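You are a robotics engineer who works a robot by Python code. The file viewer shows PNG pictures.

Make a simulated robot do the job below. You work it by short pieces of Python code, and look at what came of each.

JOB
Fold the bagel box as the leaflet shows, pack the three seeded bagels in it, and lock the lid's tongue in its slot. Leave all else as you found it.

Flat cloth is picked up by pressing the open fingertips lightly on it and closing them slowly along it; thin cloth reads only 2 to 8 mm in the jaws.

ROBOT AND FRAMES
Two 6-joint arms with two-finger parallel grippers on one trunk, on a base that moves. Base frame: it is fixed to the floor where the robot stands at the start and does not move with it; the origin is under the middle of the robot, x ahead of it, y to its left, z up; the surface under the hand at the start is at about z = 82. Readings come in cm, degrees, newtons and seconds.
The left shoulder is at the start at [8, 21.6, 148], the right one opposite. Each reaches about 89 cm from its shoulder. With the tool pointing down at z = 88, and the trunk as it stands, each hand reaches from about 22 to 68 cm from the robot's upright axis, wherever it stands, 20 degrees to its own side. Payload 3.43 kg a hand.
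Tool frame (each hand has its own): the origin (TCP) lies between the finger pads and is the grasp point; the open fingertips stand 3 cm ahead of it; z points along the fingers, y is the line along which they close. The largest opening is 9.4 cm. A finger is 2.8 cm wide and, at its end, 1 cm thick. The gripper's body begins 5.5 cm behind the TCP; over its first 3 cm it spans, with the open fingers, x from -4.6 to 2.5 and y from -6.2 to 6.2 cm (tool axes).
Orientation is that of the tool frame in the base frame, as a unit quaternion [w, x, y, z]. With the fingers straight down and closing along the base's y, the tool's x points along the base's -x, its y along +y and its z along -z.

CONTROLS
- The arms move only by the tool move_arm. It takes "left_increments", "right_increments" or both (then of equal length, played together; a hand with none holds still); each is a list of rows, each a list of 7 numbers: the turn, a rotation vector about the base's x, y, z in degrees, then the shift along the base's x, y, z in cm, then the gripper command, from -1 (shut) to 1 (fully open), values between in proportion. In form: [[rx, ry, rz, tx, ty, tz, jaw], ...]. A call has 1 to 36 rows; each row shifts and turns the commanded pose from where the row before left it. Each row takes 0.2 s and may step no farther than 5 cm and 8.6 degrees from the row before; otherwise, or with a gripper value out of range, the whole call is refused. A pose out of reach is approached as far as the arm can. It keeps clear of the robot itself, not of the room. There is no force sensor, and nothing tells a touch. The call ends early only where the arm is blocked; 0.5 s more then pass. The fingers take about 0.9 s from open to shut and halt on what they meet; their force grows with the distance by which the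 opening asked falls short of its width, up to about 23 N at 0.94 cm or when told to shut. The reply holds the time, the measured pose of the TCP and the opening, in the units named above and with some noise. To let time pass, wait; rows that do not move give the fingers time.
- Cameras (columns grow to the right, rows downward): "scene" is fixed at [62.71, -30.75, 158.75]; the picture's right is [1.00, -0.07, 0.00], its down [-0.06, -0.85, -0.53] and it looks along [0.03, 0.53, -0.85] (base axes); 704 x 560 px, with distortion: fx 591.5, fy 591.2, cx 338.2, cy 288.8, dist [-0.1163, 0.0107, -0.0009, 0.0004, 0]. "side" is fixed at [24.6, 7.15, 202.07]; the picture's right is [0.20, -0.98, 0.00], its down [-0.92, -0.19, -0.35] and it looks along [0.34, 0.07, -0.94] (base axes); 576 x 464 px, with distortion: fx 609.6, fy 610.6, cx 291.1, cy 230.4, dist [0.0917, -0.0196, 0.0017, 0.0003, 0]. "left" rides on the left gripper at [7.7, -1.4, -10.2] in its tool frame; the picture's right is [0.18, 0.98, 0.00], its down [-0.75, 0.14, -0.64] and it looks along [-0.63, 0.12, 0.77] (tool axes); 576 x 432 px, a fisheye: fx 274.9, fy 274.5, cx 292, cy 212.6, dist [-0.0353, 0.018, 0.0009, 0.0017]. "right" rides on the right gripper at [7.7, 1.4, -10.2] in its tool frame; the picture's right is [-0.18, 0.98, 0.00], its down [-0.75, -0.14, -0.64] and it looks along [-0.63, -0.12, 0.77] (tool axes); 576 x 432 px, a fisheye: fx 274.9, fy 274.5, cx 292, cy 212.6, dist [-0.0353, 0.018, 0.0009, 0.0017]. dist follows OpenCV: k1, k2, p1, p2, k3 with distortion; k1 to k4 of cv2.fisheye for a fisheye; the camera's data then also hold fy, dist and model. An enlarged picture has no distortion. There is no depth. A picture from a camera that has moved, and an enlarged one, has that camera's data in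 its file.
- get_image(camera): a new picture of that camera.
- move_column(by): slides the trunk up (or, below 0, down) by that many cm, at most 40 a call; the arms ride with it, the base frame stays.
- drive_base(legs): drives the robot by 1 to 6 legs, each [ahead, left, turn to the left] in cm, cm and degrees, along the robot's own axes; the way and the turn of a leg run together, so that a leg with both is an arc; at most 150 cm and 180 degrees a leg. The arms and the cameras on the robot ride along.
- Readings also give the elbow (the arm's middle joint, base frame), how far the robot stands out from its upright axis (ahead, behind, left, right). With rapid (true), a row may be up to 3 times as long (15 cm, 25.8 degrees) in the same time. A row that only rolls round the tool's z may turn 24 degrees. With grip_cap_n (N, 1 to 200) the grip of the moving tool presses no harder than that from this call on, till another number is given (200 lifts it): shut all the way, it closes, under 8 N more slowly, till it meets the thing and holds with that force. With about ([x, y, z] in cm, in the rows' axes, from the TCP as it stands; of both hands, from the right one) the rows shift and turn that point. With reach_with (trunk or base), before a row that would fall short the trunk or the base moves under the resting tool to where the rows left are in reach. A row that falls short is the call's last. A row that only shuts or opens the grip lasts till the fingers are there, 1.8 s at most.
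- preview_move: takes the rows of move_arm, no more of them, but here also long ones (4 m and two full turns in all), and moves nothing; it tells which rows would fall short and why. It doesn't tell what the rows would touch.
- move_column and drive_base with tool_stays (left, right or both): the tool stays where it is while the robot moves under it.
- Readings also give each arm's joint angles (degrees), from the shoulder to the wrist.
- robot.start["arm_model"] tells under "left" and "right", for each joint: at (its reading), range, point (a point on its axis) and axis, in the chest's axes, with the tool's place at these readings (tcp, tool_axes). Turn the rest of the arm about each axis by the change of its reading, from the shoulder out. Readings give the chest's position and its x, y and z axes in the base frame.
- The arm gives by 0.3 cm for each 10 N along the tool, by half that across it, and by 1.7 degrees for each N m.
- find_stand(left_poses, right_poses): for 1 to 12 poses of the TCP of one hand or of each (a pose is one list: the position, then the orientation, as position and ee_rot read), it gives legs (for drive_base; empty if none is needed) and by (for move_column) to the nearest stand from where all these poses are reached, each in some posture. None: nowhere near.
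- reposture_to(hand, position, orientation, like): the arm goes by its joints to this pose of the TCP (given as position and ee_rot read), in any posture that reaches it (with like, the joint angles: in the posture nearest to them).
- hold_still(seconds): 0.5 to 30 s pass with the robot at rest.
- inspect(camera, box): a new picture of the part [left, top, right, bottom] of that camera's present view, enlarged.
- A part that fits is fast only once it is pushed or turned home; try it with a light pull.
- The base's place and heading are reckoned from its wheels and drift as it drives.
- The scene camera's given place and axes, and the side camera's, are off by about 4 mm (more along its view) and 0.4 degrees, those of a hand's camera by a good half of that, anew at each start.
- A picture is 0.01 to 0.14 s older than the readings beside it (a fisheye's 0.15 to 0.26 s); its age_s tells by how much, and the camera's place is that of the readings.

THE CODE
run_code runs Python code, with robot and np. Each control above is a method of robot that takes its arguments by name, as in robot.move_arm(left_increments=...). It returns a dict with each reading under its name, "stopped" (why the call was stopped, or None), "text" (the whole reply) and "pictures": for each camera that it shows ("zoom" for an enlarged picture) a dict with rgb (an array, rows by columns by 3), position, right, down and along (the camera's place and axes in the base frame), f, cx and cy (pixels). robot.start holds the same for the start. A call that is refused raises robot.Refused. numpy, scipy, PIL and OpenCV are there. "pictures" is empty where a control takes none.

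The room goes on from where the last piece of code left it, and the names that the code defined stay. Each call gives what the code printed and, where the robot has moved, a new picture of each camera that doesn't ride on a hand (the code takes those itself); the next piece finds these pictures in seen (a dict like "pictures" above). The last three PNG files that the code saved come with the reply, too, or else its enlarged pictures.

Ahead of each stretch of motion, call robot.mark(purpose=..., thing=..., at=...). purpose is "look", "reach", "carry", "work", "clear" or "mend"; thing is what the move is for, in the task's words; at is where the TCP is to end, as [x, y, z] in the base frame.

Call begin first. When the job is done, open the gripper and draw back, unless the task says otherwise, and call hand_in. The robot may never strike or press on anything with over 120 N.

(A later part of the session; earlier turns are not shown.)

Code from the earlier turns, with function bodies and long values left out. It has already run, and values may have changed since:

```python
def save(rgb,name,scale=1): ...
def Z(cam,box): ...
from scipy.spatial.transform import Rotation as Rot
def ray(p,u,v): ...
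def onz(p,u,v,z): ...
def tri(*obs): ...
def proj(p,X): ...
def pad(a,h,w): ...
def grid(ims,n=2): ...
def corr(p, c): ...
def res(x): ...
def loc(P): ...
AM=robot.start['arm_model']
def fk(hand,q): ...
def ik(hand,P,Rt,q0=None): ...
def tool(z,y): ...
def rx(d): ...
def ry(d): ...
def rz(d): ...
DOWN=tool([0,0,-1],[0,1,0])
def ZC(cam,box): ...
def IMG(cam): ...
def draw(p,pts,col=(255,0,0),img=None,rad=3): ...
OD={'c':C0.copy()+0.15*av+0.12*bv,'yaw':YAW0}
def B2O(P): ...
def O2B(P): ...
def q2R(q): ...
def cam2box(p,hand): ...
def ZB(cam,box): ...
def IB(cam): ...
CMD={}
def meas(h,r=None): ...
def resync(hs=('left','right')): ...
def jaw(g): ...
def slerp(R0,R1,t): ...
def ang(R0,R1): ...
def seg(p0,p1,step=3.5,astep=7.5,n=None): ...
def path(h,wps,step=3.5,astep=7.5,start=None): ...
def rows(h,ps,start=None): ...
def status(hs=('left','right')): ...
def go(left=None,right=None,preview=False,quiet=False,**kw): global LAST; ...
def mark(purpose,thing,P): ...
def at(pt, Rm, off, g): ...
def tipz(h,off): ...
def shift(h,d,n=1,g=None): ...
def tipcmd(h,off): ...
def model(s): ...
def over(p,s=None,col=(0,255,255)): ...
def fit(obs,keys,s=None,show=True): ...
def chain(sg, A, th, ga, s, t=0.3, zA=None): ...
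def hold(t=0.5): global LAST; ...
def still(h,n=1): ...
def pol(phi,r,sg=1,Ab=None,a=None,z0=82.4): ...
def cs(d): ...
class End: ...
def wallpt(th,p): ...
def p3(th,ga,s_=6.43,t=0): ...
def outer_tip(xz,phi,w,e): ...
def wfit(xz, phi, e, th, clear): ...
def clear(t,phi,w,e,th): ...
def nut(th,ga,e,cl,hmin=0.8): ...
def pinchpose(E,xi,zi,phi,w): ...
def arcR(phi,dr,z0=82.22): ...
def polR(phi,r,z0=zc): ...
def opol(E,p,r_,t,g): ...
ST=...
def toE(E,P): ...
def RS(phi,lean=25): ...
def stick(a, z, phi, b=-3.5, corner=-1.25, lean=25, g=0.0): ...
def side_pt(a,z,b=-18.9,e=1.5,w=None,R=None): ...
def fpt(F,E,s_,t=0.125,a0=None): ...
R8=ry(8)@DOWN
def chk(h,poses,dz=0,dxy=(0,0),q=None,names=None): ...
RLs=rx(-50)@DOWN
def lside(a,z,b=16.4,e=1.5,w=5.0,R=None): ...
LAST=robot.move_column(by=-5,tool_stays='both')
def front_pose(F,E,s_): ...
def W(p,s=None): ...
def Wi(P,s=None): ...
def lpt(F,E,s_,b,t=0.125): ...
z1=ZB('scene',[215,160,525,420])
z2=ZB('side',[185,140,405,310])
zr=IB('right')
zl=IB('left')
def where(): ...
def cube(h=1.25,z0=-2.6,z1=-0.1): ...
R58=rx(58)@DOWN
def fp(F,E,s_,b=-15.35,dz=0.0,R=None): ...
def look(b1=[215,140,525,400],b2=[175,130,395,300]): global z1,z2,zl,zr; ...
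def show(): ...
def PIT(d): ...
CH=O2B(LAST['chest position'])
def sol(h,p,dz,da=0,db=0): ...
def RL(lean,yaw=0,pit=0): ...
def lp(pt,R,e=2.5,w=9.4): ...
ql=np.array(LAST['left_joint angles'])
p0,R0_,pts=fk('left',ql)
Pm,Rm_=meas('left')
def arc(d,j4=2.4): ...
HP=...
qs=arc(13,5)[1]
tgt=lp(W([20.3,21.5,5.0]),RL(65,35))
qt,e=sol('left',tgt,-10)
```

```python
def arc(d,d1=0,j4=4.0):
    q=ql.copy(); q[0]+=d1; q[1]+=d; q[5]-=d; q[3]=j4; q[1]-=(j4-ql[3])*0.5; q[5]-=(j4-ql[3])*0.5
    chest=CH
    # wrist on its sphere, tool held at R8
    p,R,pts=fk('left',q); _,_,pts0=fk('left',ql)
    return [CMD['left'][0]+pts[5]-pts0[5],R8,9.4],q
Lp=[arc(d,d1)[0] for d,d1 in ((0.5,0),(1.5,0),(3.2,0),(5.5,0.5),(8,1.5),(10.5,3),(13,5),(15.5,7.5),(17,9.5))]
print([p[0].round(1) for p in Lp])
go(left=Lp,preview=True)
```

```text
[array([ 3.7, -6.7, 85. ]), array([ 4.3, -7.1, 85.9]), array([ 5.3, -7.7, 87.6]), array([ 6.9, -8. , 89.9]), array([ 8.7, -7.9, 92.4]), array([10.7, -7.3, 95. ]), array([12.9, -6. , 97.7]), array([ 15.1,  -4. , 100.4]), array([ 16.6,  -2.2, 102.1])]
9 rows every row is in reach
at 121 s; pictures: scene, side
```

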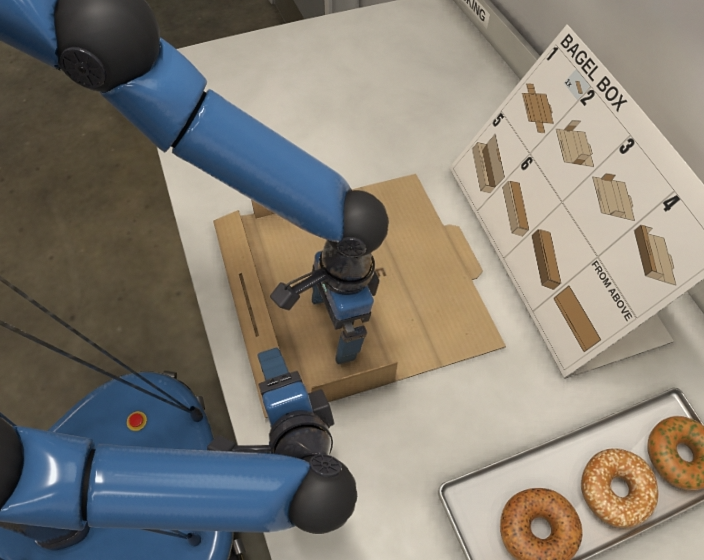

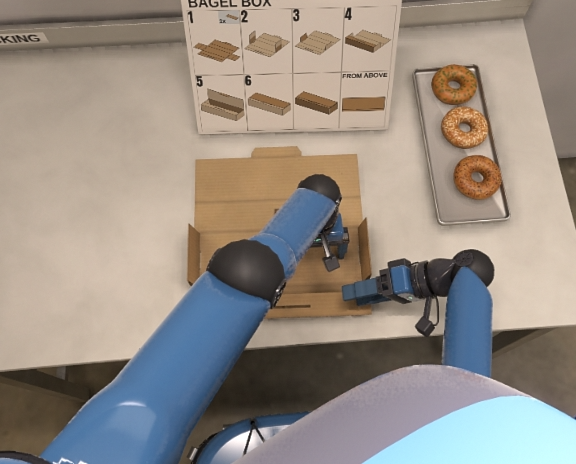

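```python
from scipy.optimize import brentq
_,Rq,pts0=fk('left',ql); 
def j4of(p):
    q,e=ik('left',np.array(p[0])-CH+(p0+CH-np.array([3.4,-6.5,84.6])),p[1],ql); return q,e
# distance wrist-shoulder as the measure of stretch
sh=pts0[1]+CH; woff=Rq.T@(pts0[5]-p0)
def stretch(p): return np.linalg.norm(p[0]+p[1]@woff-sh)
d0=stretch(CMD['left'])+0.09
tip0=tipcmd('left',[0,0,3])
def lift(dz,da=0,db=0):
    f=lambda t: stretch(at(tip0+[da,db,dz],ry(t)@DOWN,[0,0,3],9.4))-d0
    t=brentq(f,-5,40); return at(tip0+[da,db,dz],ry(t)@DOWN,[0,0,3],9.4),t
LL=[lift(*x) for x in((0.4,),(1.0,),(1.8,-0.1),(3.0,-0.1),(5,0.8),(7.5,2.8),(10.3,5.5,0.4),(13,8.6,1.4),(15.6,11.7,3.2),(17.5,14,5))]
print([round(t,1) for _,t in LL]); Lp=[p for p,_ in LL]
Rp=path('right',[fp(14,158,4.15)+[0.9],fp(17,146,4.15)+[0.7]])
Lp=still('left',2)+Lp
go(left=Lp,right=Rp,preview=True)
```

```text
[9.1, 10.2, 11.9, 14.0, 15.5, 15.1, 13.6, 11.2, 8.9, 7.2]
12 rows every row is in reach
at 121 s; pictures: scene, side
```

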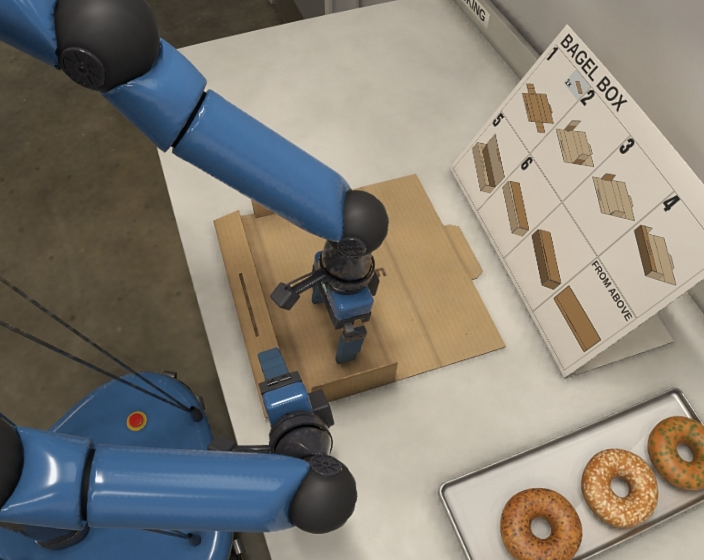

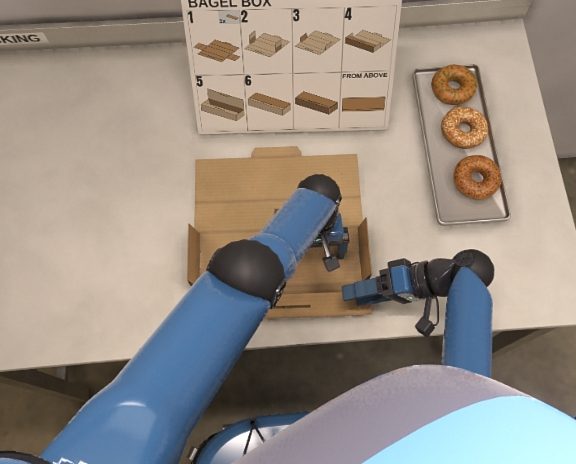

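```python
mark('reach','bagel box: lid',Lp[-1][0])
go(left=Lp,right=Rp)
hold(0.5)
look([195,120,545,440],[165,115,405,325])
```

```text
left at [ 17.09  -1.62 103.03] err [-0.27 -0.12  0.92] rot err [-0.07 -0.36  0.04] gap 9.35 q [-21.3, 63.3, 0.0, 12.4, 2.6, -82.0, 20.6]
right at [ -7.29 -14.75  90.11] err [-0.05 -0.02  0.1 ] rot err [-0.03 -0.22 -0.05] gap 4.94 q [18.1, 0.1, 0.0, 77.3, 54.7, -97.7, -20.5]
at 125 s; pictures: scene, side, a1.png, a2.png, a3.png
```

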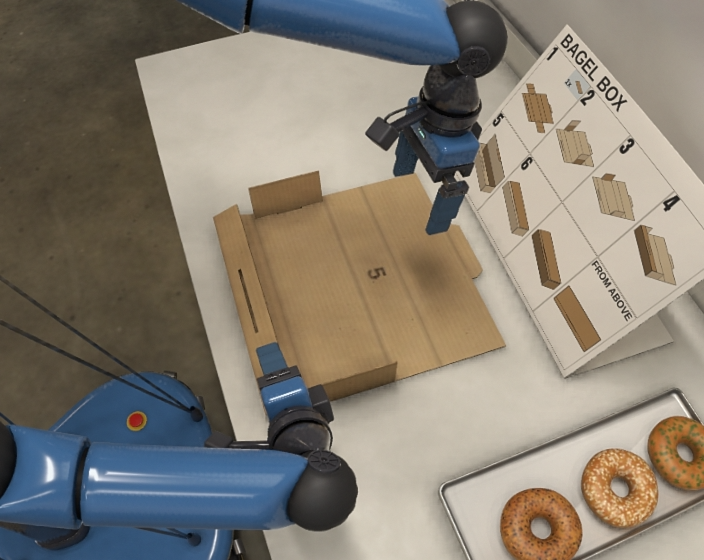

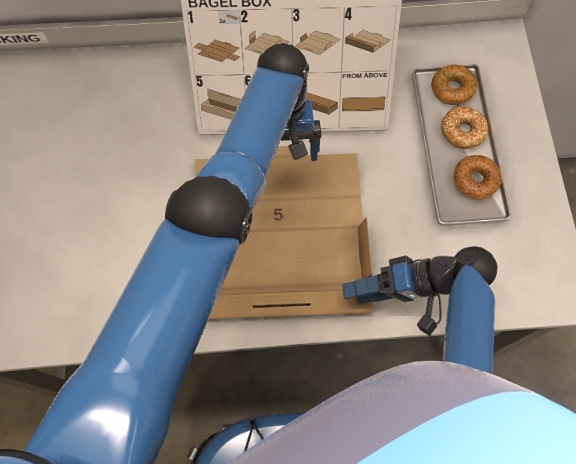

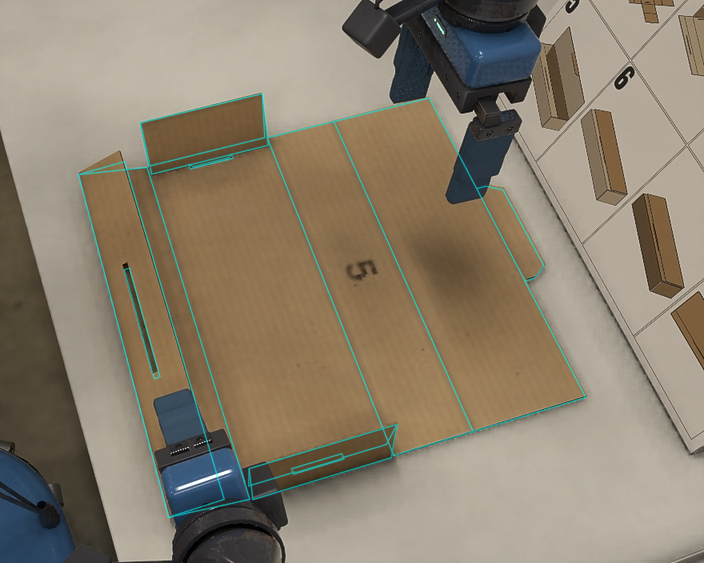

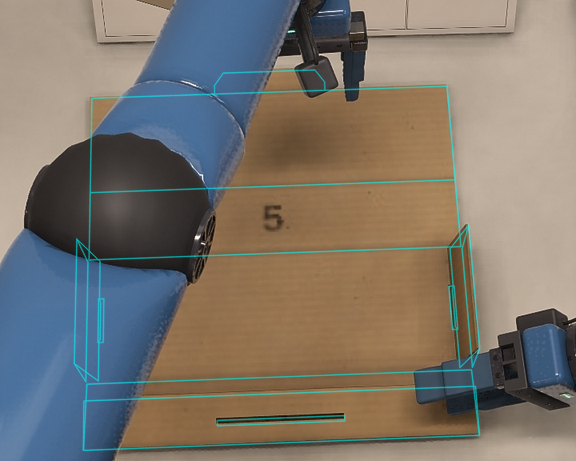

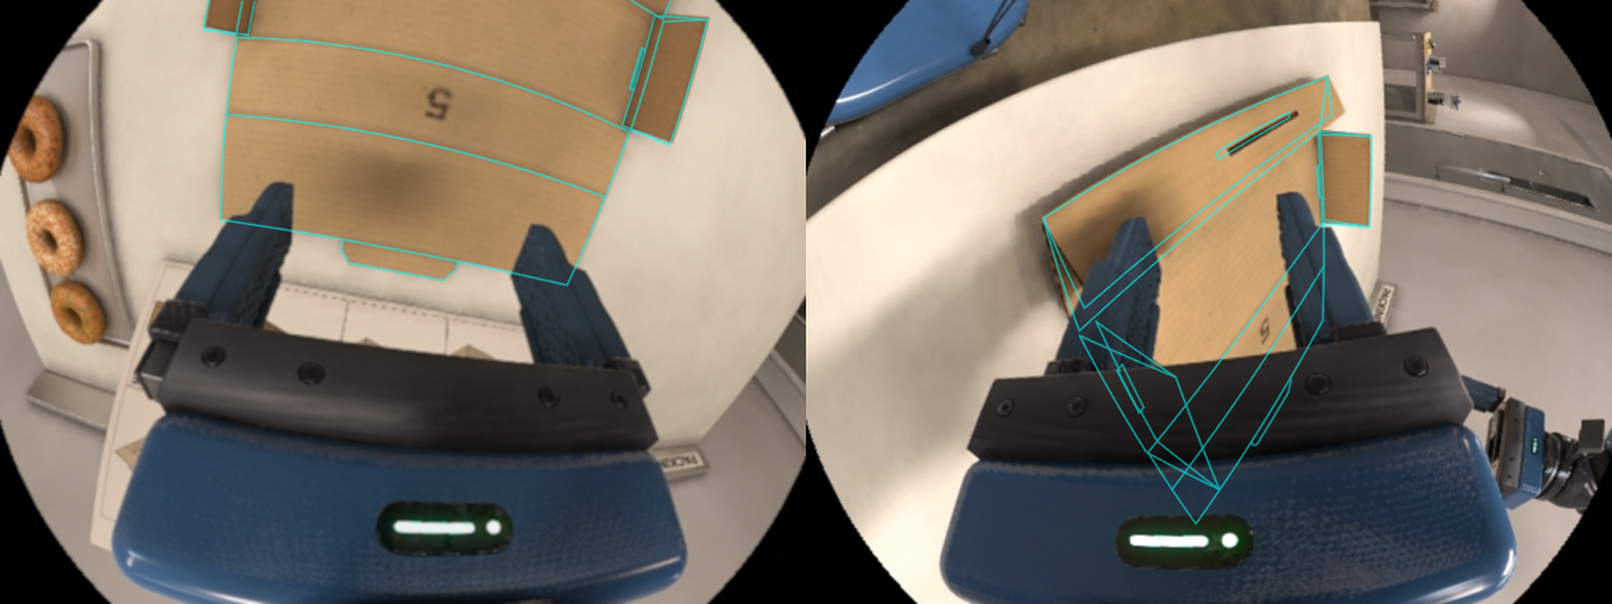

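```python
obs=[('S0l',z1,123,264),('S1l',z1,128,263),('S0r',z1,153,375),('S1r',z1,158,374),('F2l',z1,121,151),('F1l',z1,79,173),('S0l',z2,217,421),('S1l',z2,217,417),('S1r',z2,345,413),('F1r',z2,479,435)]
ST.update(fit(obs,['F','E'])); where()
RL1=RL(62,35); DZ=-13
cont=W([20.7,17.7,3.4]); Lin=lp(cont,RL1,e=3.0); Lpre=[Lin[0]-RL1[:,2]*4.6,RL1,9.4]
for p in (Lpre,Lin):
    q,e=sol('left',p,DZ); print(p[0],q.round(0),round(e,2),'lowest',(p[0]+HP@p[1].T)[:,2].min())
qs=np.array(LAST['left_joint angles']); qt,_=sol('left',Lpre,DZ); CH=O2B(LAST['chest position']); print(CH)
for t in np.linspace(0,1,7):
    p,R,_=fk('left',qs+(qt-qs)*t); X=p+CH+HP@R.T; print(round(t,2),(p+CH).round(1),'lowest',X[np.argmin(X[:,2])].round(1),'max a',X[:,0].max().round(1))
```

```text
{'F': 14.65, 'E': 148.94} res [0.07 0.06 0.06 0.17 0.13 0.12 0.23 0.11 0.06 0.16]
meas [ -8.49 -15.38   3.37] s 4.293654808242958 t 0.5048499279888436
cmd [ -8.46 -15.35   3.26] s 4.292752311410041 t 0.3967727004261776
[24.46 19.94 91.98] [ 14.  36.   0.  50.  61. -70.   7.] 0.0 lowest 85.53790506215485
[26.79 16.61 89.82] [ 10.  43.   0.  34.  65. -62.  -1.] 0.0 lowest 83.37833587333975
[-47.92  -0.24 147.77]
0.0 [ 17.2  -1.9 103. ] lowest [18.2  3.8 99.9] max a 22.4
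0.17 [ 19.    0.6 101.6] lowest [19.5  5.7 97.5] max a 24.7
0.33 [ 20.7   3.5 101. ] lowest [20.9  7.8 96. ] max a 26.6
0.5 [ 22.4   6.8 101.1] lowest [22.4 10.2 95.5] max a 28.0
0.67 [ 23.6  10.7 101.9] lowest [23.8 13.2 95.8] max a 28.6
0.83 [ 24.4  15.1 103.3] lowest [25.  16.7 96.9] max a 28.5
1.0 [ 24.5  20.  105.3] lowest [25.6 20.9 98.8] max a 28.7
at 125 s; pictures: none, as the robot has not moved
```

```python
def R2q(R):
    x,y,z,w=Rot.from_matrix(R).as_quat(); return [float(w),float(x),float(y),float(z)]
Pt=Lpre[0]+[0,0,-DZ]
mark('reach','bagel box: lid',Pt)
LAST=robot.reposture_to(hand='left',position=[float(v) for v in B2O(Pt)],orientation=R2q(rz(OD['yaw'])@RL1),like=[float(v) for v in qt])
print(LAST['stopped']); CMD['left']=[Pt.copy(),RL1,9.4]; status(); print(O2B(LAST['chest position']))
```

```text
None
left at [ 24.54  19.91 104.88] err [ 0.08 -0.04 -0.1 ] rot err [0.04 0.04 0.06] gap 9.35 q [13.6, 36.0, 0.0, 50.4, 61.4, -69.7, 6.7]
right at [ -7.29 -14.76  90.11] err [-0.05 -0.03  0.1 ] rot err [-0.03 -0.22 -0.05] gap 4.97 q [18.1, -0.1, 0.0, 78.1, 54.8, -98.0, -20.0]
[-47.93  -0.29 147.42]
at 127 s; pictures: scene, side
```

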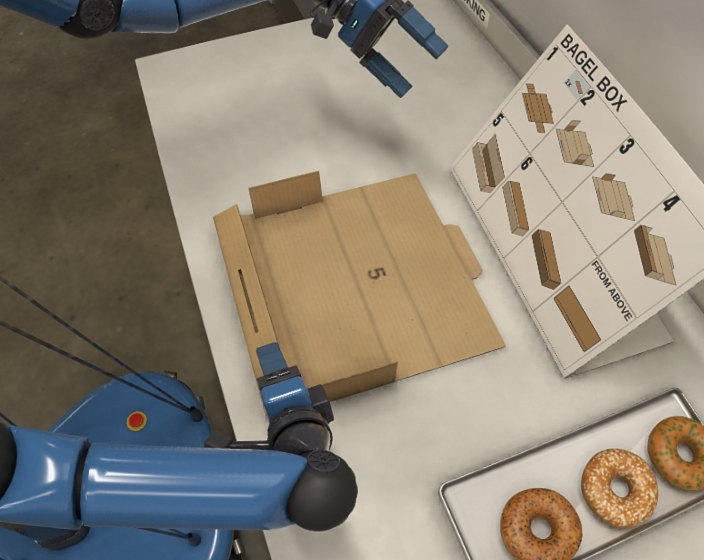

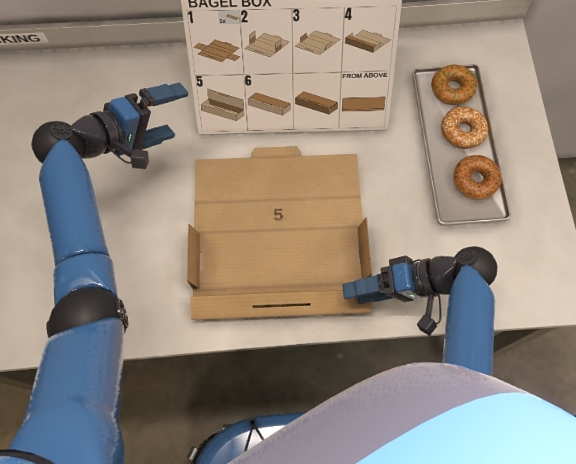

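```python
OFFR=np.array([-1.35,-3.62,2.1])
def ridge(a,z,b=-17.75): return at(W([a,b,z]),R58,OFFR,5.0)
wp=[fp(16,134,4.25)+[1.3],fp(19,118,4.25)+[1.4],fp(22,102,4.25)+[1.4],fp(24,86,4.3)+[1.5],ridge(-10.3,8.4,-16.6)+[1.8],ridge(-7.5,8.6,-17.4)+[3],ridge(-5.0,7.6)+[3]]
P=path('right',wp); print(len(P))
mark('reach','bagel box: right end wall',wp[-1][0])
go(right=P)
mark('reach','bagel box: lid',Lpre[0])
LAST=robot.move_column(by=DZ,tool_stays='right'); print(LAST['stopped'],O2B(LAST['chest position']))
CMD['left'][0]=CMD['left'][0]+[0,0,DZ]; hold(0.5); status()
ST.update(F=24,E=91)
look([195,120,545,440],[165,115,405,325])
```

```text
7
right at [ -4.16 -16.64  93.94] err [-0.23 -0.07 -0.11] rot err [-0.03 -0.22 -0.05] gap 5.0 q [19.1, 4.3, 0.0, 80.2, 55.4, -102.7, -15.1]
None [-47.7   -0.32 134.41]
left at [24.54 19.84 91.89] err [ 0.09 -0.1  -0.09] rot err [ 0.12 -0.11 -0.02] gap 9.35 q [13.6, 36.1, 0.0, 50.3, 61.4, -69.8, 6.8]
right at [ -4.07 -16.48  93.99] err [-0.14  0.09 -0.06] rot err [-0.03 -0.22 -0.05] gap 5.0 q [19.1, 4.1, 0.0, 103.9, 62.4, -115.0, 6.2]
at 132 s; pictures: scene, side, a1.png, a2.png, a3.png
```

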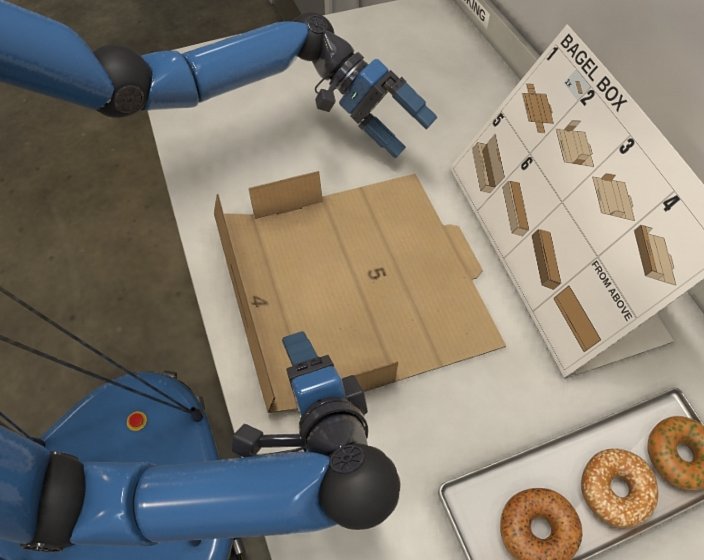

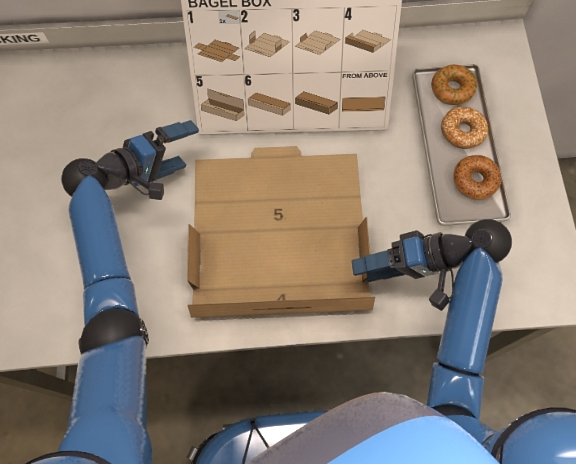

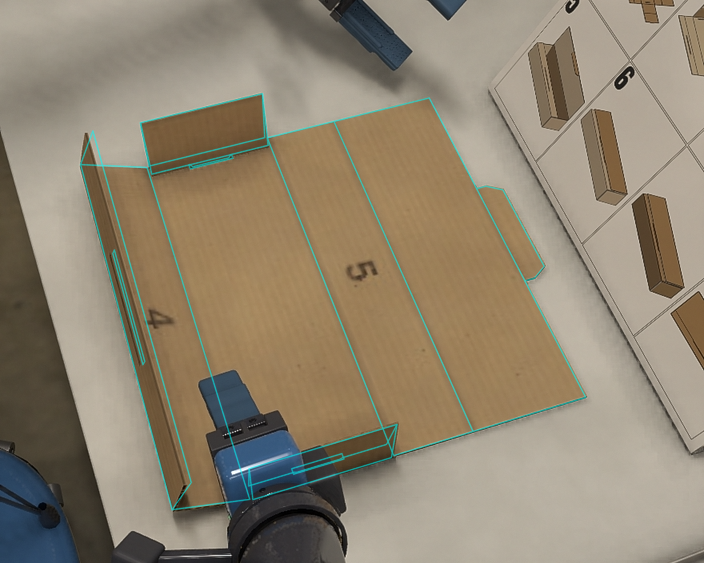

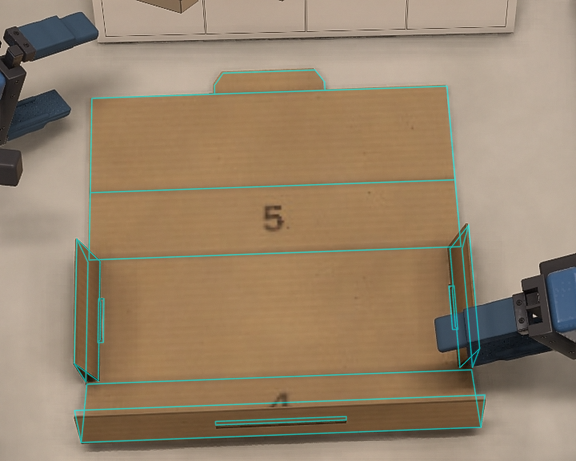

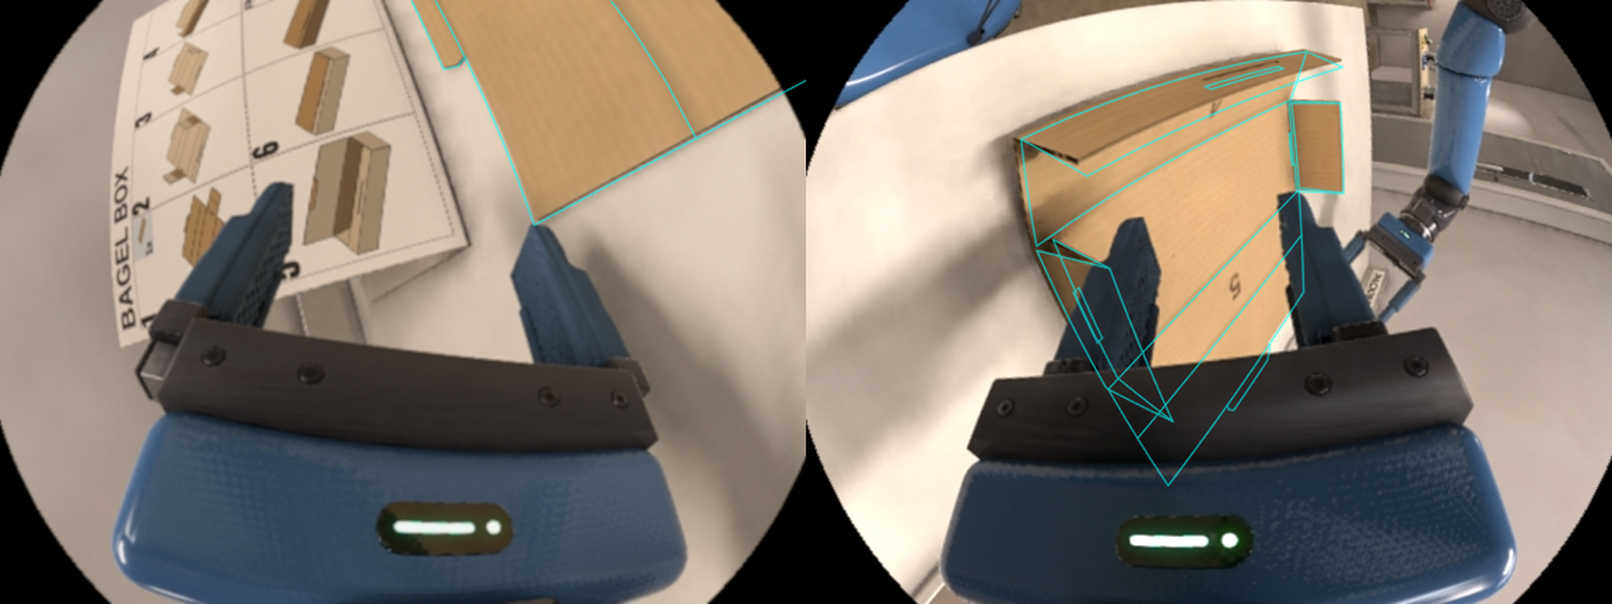

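```python
obs=[('F2l',z1,86,132),('F1l',z1,81,165),('F1r',z1,174,510),('F2r',zr,(1078-806.4)/1.4,159/1.4),('F1r',zr,(1018-806.4)/1.4,140/1.4),('F2r',z2,486,401),('F2l',z2,73,417)]
ST.update(fit(obs,['F','E']))
CH=O2B(LAST['chest position'])
RT=PIT(12)@R58; OFFR=np.array([0,-3.62,2.1])
def tipped(th,dz):
    v=ry(-th)@np.array([0.23,0,6.35]); return at(W([-6.08+v[0],-17.75,-0.125+v[2]+dz]),RT,OFFR,5.0)
wp=[tipped(0,0.45)+[2],tipped(0,-0.25)+[0.4],tipped(4,-0.25)+[0.3],tipped(8,-0.25)+[0.3],tipped(12,-0.25)+[0.3]]
P=path('right',wp); print(len(P)); chk('right',wp)
mark('work','bagel box: right end wall',wp[-1][0])
go(right=P)
hold(0.5); status()
look([195,120,545,440],[165,115,405,325])
```

```text
{'F': 22.45, 'E': 84.86} res [0.06 0.13 0.23 0.21 0.11 0.08 0.06]
10
   right  [ -4.3 -16.5  93. ] [  20.    0.    0.  106.   62. -109.   -6.] 0.0
   right  [ -4.3 -16.5  92.3] [  20.   -0.    0.  105.   62. -108.   -7.] 0.0
   right  [ -4.7 -16.5  92.3] [  20.   -1.    0.  106.   62. -109.   -7.] 0.0
   right  [ -5.2 -16.5  92.3] [  20.   -1.    0.  107.   62. -109.   -7.] 0.0
   right  [ -5.6 -16.5  92.2] [  21.   -2.    0.  107.   62. -109.   -7.] 0.0
right at [ -5.78 -16.61  92.19] err [-0.16 -0.13 -0.06] rot err [-0.   -0.05 -0.14] gap 5.0 q [21.2, -2.2, 0.0, 107.4, 61.7, -109.2, -7.6]
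left at [24.54 19.84 91.86] err [ 0.09 -0.1  -0.12] rot err [ 0.12 -0.11 -0.02] gap 9.35 q [13.6, 36.1, 0.0, 50.2, 61.4, -69.7, 6.7]
right at [ -5.75 -16.6   92.18] err [-0.13 -0.12 -0.07] rot err [-0.   -0.05 -0.14] gap 5.0 q [21.2, -2.2, 0.0, 107.3, 61.7, -109.2, -7.6]
at 135 s; pictures: scene, side, a1.png, a2.png, a3.png
```

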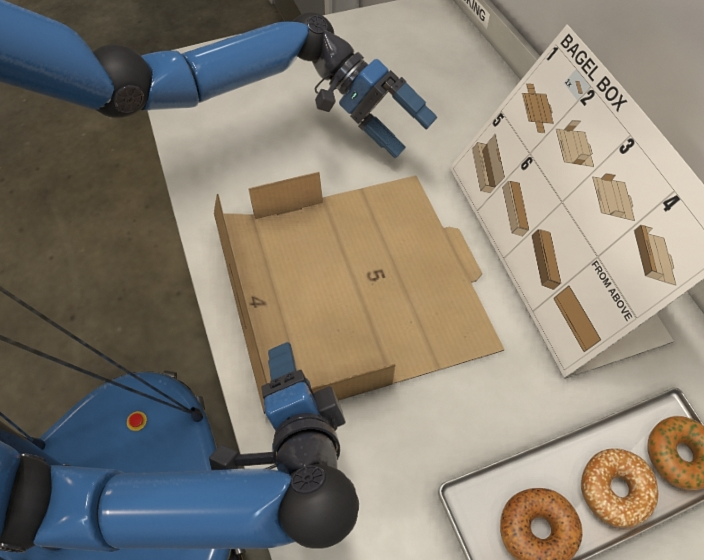

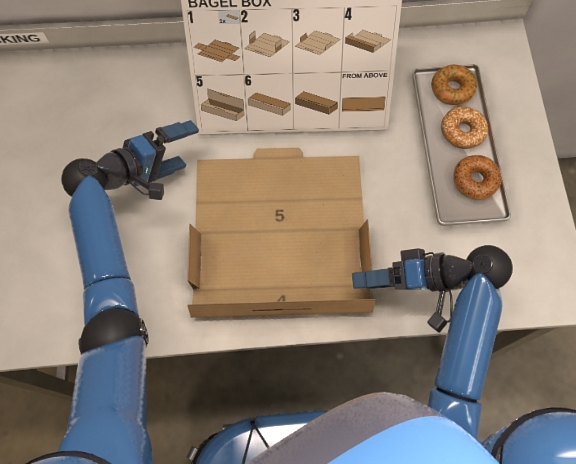

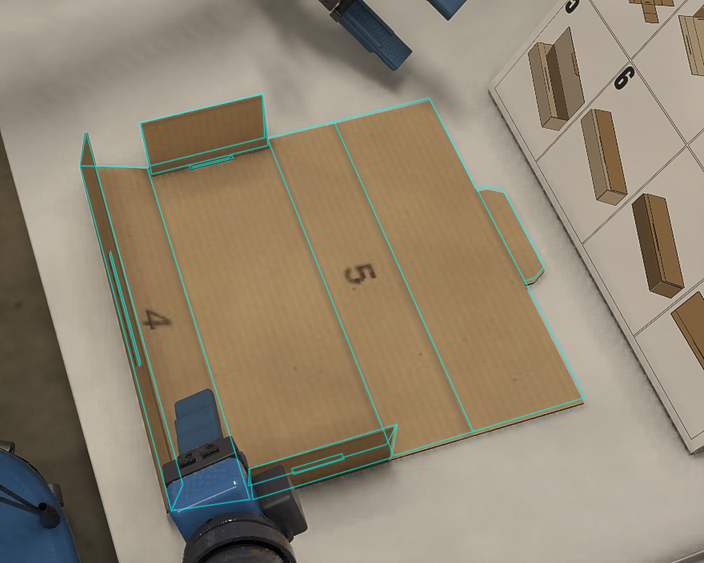

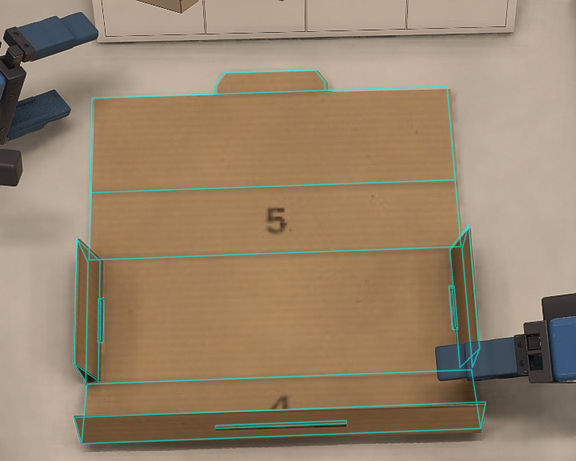

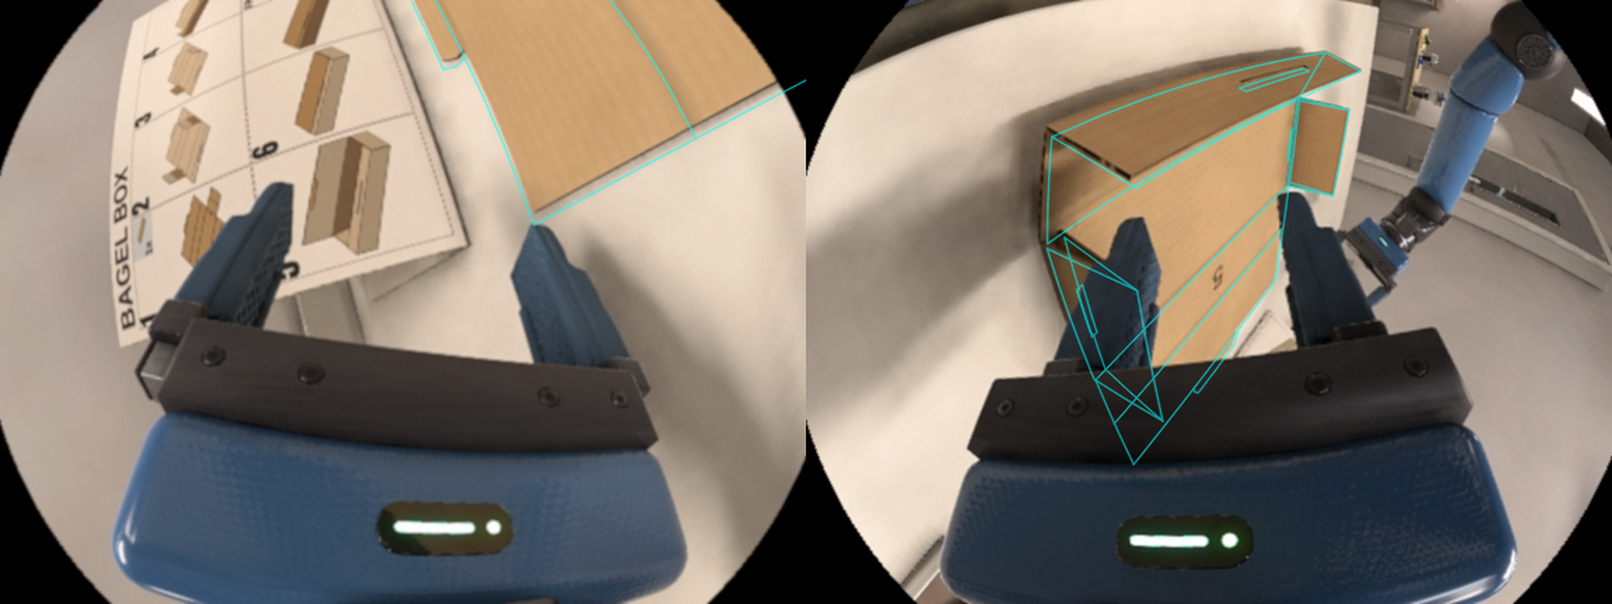

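```python
obs=[('K2l',z1,430,101),('K2r',z1,583,403),('K2l',z2,95,99),('K2r',z2,451,89),('RBb',z1,393,428),('RBb',z2,471,231),('LBb',z2,78,240),('K2l',zl,531/1.4,215/1.4),('F1l',z1,81,165),('F1r',zr,(1047-806.4)/1.4,128/1.4)]
s=fit(obs,['a','b','yaw']); s2=fit(obs,['a','b','yaw','pitch','z']); ST.update(s)
print(Wi(tipz('right',OFFR)), Wi(tipz('right',[-1.4,-3.5,3])),Wi(tipz('right',[1.4,-3.5,3])))
z3=ZB('right',[140,100,280,270]); z4=ZB('side',[340,245,410,310])
Pr,Rr=meas('right'); fpts=[Pr+Rr@np.array([x,y,z]) for x in(-1.4,1.4) for y in(-2.5,-3.5) for z in(3,0)]
save(draw(z3,fpts,img=over(z3)),'a1.png',1.5); save(draw(z4,fpts,img=over(z4)),'a2.png',1.5)
```

```text
{'a': 2.86, 'b': 0.67, 'yaw': -2.89} res [0.04 0.03 0.11 0.06 0.07 0.18 0.13 0.11 0.18 0.1 ]
{'a': 2.89, 'b': 0.69, 'yaw': -2.92, 'pitch': -0.08, 'z': 82.17} res [0.02 0.02 0.11 0.06 0.08 0.16 0.12 0.14 0.16 0.08]
[ -6.85 -17.77   5.82] [ -5.44 -16.88   5.74] [ -8.18 -17.01   5.16]
at 135 s; pictures: a1.png, a2.png
```

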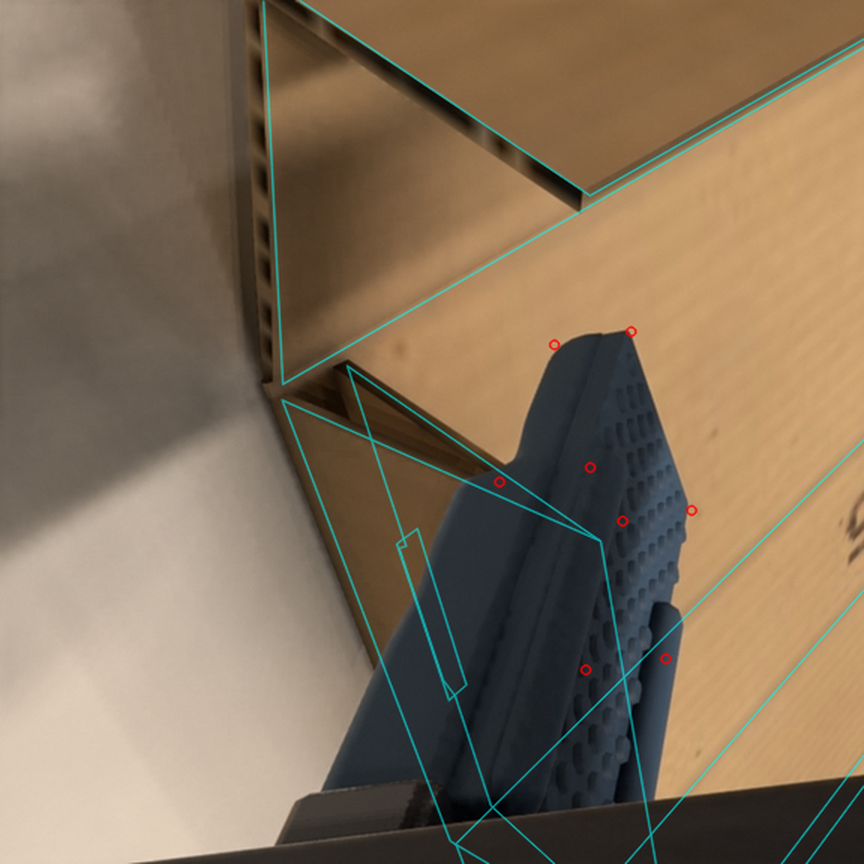

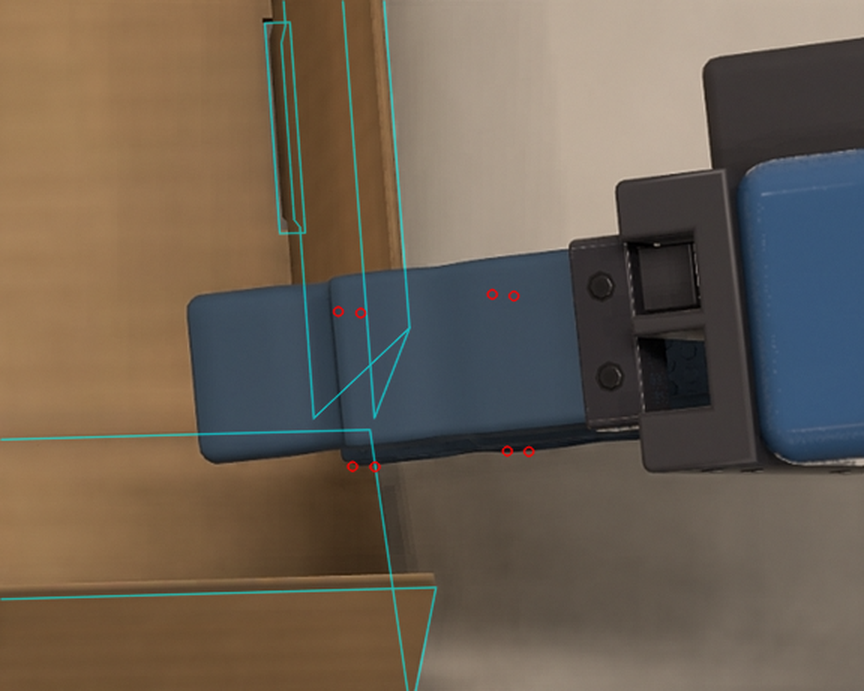

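```python
RT=PIT(12)@rx(67)@DOWN; OFFR=np.array([-0.3,-3.62,2.0])
def tipped(th,dz):
    v=ry(-th)@np.array([0.23,0,6.13]); return at(W([-6.08+v[0],-17.75,-0.125+v[2]+dz]),RT,OFFR,5.0)
w0=tipped(0,0.3); wmid=[(CMD['right'][0]+w0[0])/2+[-0.1,0,0.2],PIT(12)@rx(62.5)@DOWN,5.0]
wp=[wmid+[2],w0+[2],tipped(0,-0.4)+[0.36],tipped(4,-0.4)+[0.3],tipped(8,-0.4)+[0.3],tipped(12,-0.4)+[0.3]]
P=path('right',wp); print(len(P)); chk('right',wp)
mark('mend','bagel box: right end wall',wp[-1][0])
go(right=P)
hold(0.5); status()
look([195,120,545,440],[165,115,405,325])
```

```text
10
   right  [ -5.4 -16.8  92.6] [  22.   -1.    0.  104.   66. -110.   -8.] 0.0
   right  [ -5.  -17.2  92.5] [  23.    1.    0.  100.   70. -111.  -10.] 0.0
   right  [ -5.  -17.2  91.8] [  23.    0.    0.   99.   69. -110.  -11.] 0.0
   right  [ -5.5 -17.2  91.8] [  23.   -0.    0.   99.   69. -110.  -11.] 0.0
   right  [ -5.9 -17.2  91.8] [  24.   -1.    0.  100.   69. -111.  -11.] 0.0
   right  [ -6.3 -17.1  91.7] [  24.   -1.    0.  101.   69. -111.  -11.] 0.0
right at [ -6.33 -17.17  92.17] err [-0.03 -0.04  0.42] rot err [-0.15 -0.6  -0.03] gap 4.85 q [24.6, -1.4, 0.0, 101.2, 69.6, -111.2, -11.5]
left at [24.45 19.77 91.94] err [-0.01 -0.18 -0.04] rot err [-0.13 -0.11 -0.17] gap 9.35 q [13.6, 36.1, 0.0, 50.2, 61.4, -69.7, 6.7]
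right at [ -6.33 -17.17  92.17] err [-0.03 -0.04  0.42] rot err [-0.15 -0.6  -0.03] gap 4.85 q [24.6, -1.4, 0.0, 101.2, 69.6, -111.2, -11.5]
at 137 s; pictures: scene, side, a1.png, a2.png, a3.png
```

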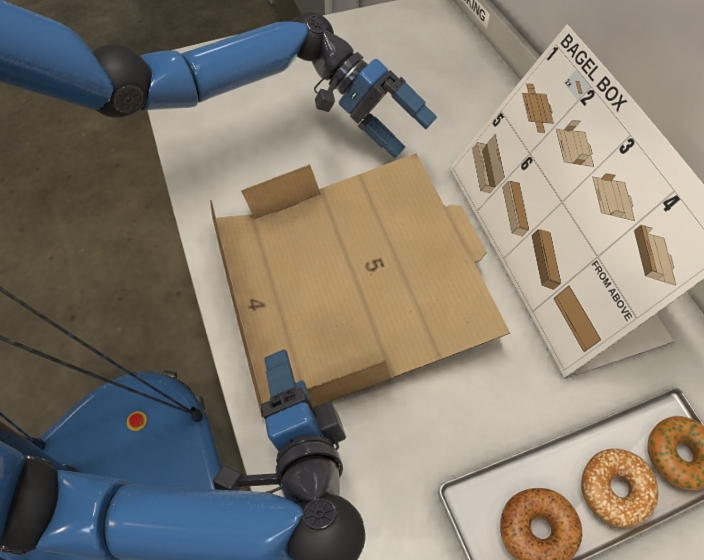

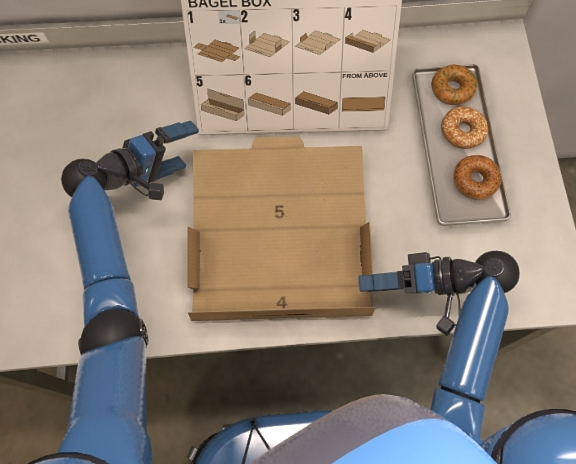

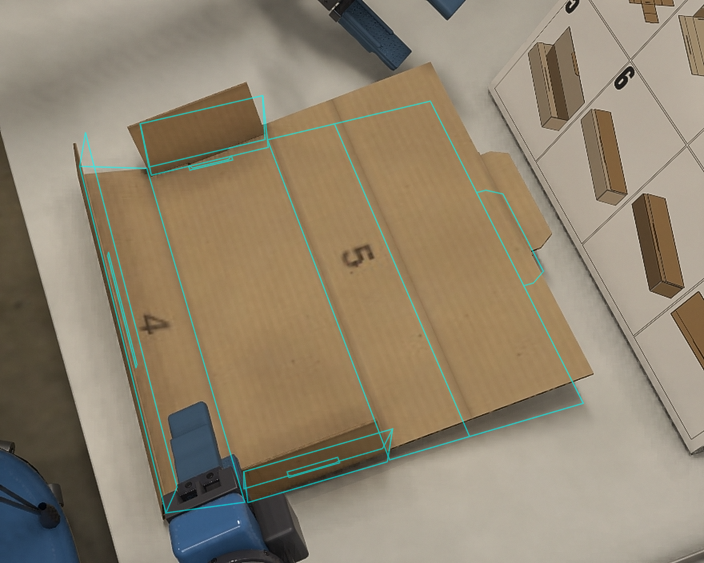

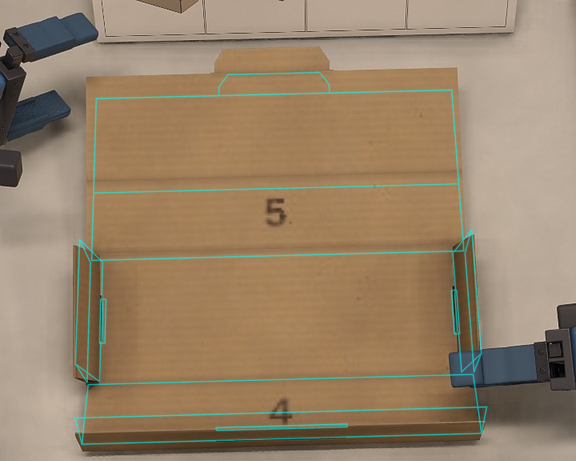

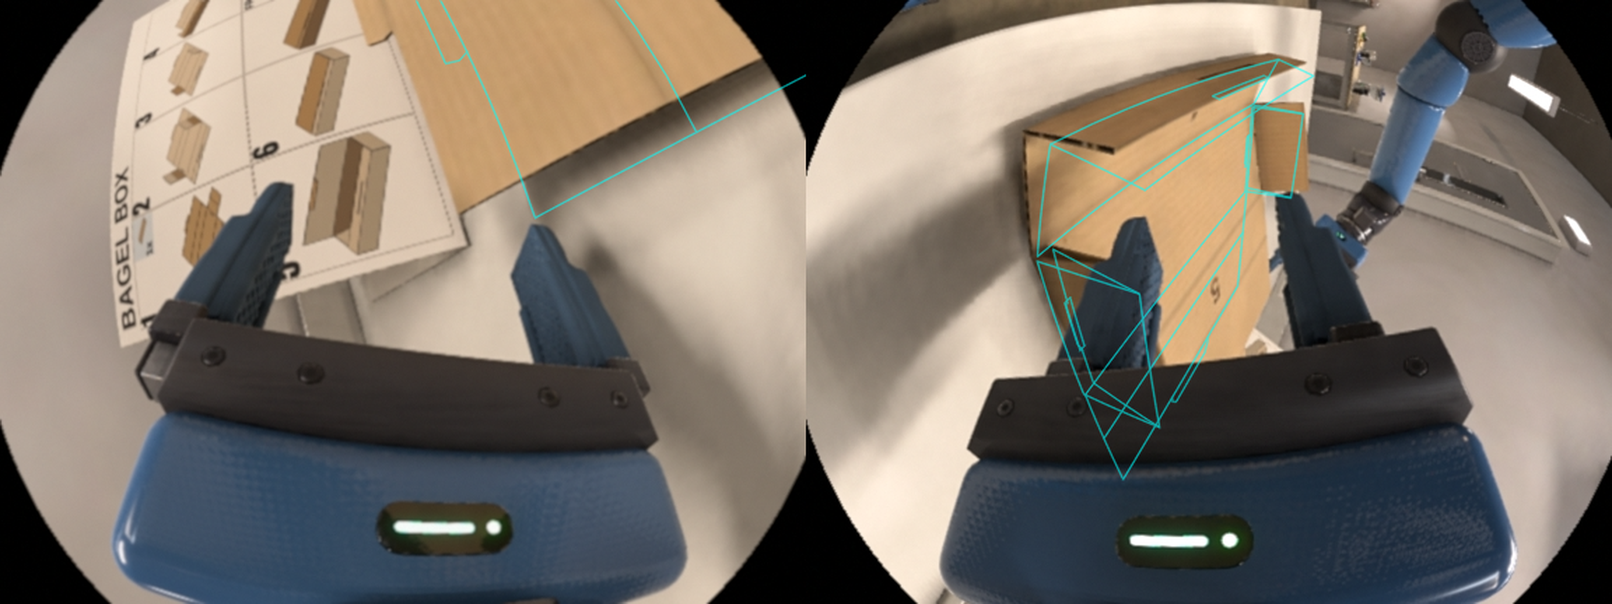

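```python
ST0=dict(ST)
obs=[('K2l',z1,430,62),('K2r',z1,593,374),('K2l',z2,86,76),('K2r',z2,457,68),('RBb',z1,373,420),('RBb',z2,470,238),('LBb',z2,73,246),('LBb',z1,246,82),('LBf',z1,127,127),('K2l',zl,461/1.4,212/1.4),('F1r',zr,(1025-806.4)/1.4,133/1.4),('F2r',zr,(1115-806.4)/1.4,151/1.4),('F2l',z1,75,143)]
s=dict(ST); s.update(pitch=-10,z=83.3)
s=fit(obs,['a','b','yaw','pitch','z','F','E','K'],s); ST.update(s); show()
M=model(ST); print({k:M[k].round(2) for k in('F0l','F0r','K0l','K1l','K2l','K2r')})
print(tipz('left',[1.4,4.7,3]),tipz('left',[1.4,4.7,0]))
```

```text
{'a': 2.74, 'b': 0.83, 'yaw': -3.09, 'pitch': -11.94, 'z': 83.21, 'F': 23.63, 'E': 84.94, 'K': -0.81} res [0.07 0.14 0.08 0.07 0.08 0.33 0.05 0.02 0.06 0.41 0.12 0.04 0.02]
{'F0l': array([-2.24, 18.82, 81.96]), 'F0r': array([ -4.15, -16.52,  81.96]), 'K0l': array([ 9.64, 18.18, 84.47]), 'K1l': array([16.45, 17.81, 85.81]), 'K2l': array([26.44, 17.27, 87.78]), 'K2r': array([ 24.53, -18.07,  87.78])}
[23.56 18.59 86.38] [22.04 20.77 87.78]
at 137 s; pictures: a1.png, a2.png, a3.png
```

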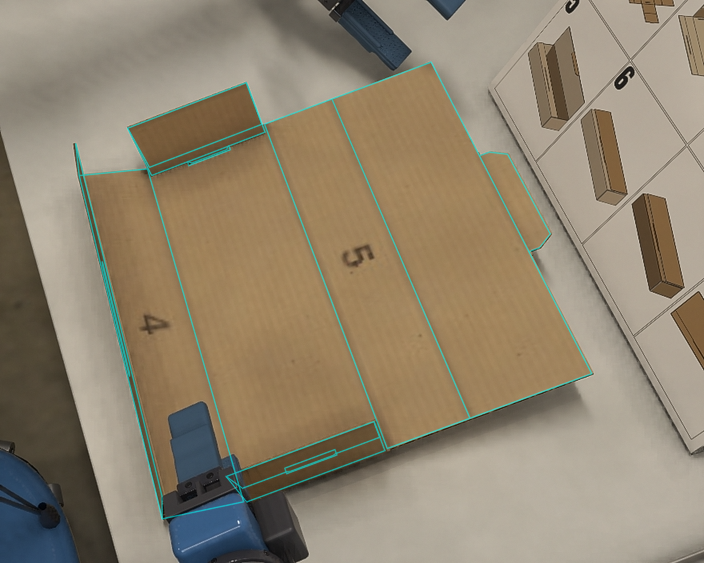

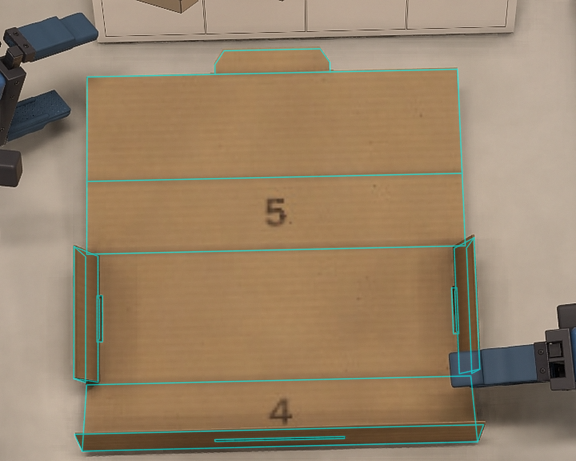

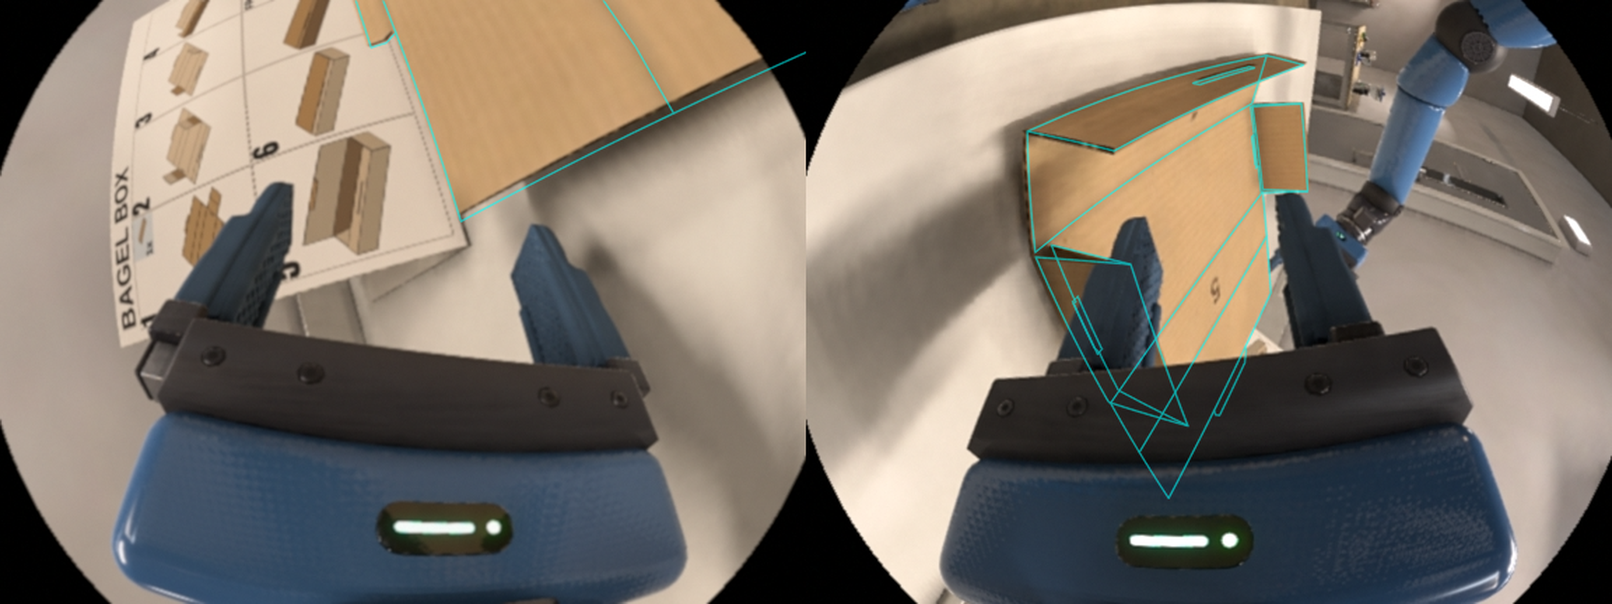

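```python
OFFL=np.array([1.35,4.7,0.0])
Lin=at([24.25,17.3,85.9],RL1,OFFL,9.4)
q,e=sol('left',Lin,0); print(q.round(0),e)
mark('reach','bagel box: lid',Lin[0])
Lp=path('left',[Lin+[1.6]])
go(left=Lp,right=still('right'))
hold(0.5)
look([195,120,545,440],[165,115,405,325])
```

```text
[ 10.  40.   0.  39.  64. -63.   2.] 5.919691295675149e-14
left at [26.56 16.17 90.04] err [-0.06 -0.1  -0.01] rot err [-0.13 -0.11 -0.17] gap 9.35 q [9.5, 41.2, 0.0, 37.3, 64.2, -62.6, 1.2]
right at [ -6.32 -17.16  92.17] err [-0.01 -0.03  0.42] rot err [-0.01 -0.68  0.09] gap 4.85 q [24.6, -1.4, 0.0, 101.2, 69.6, -111.2, -11.5]
at 139 s; pictures: scene, side, a1.png, a2.png, a3.png
```

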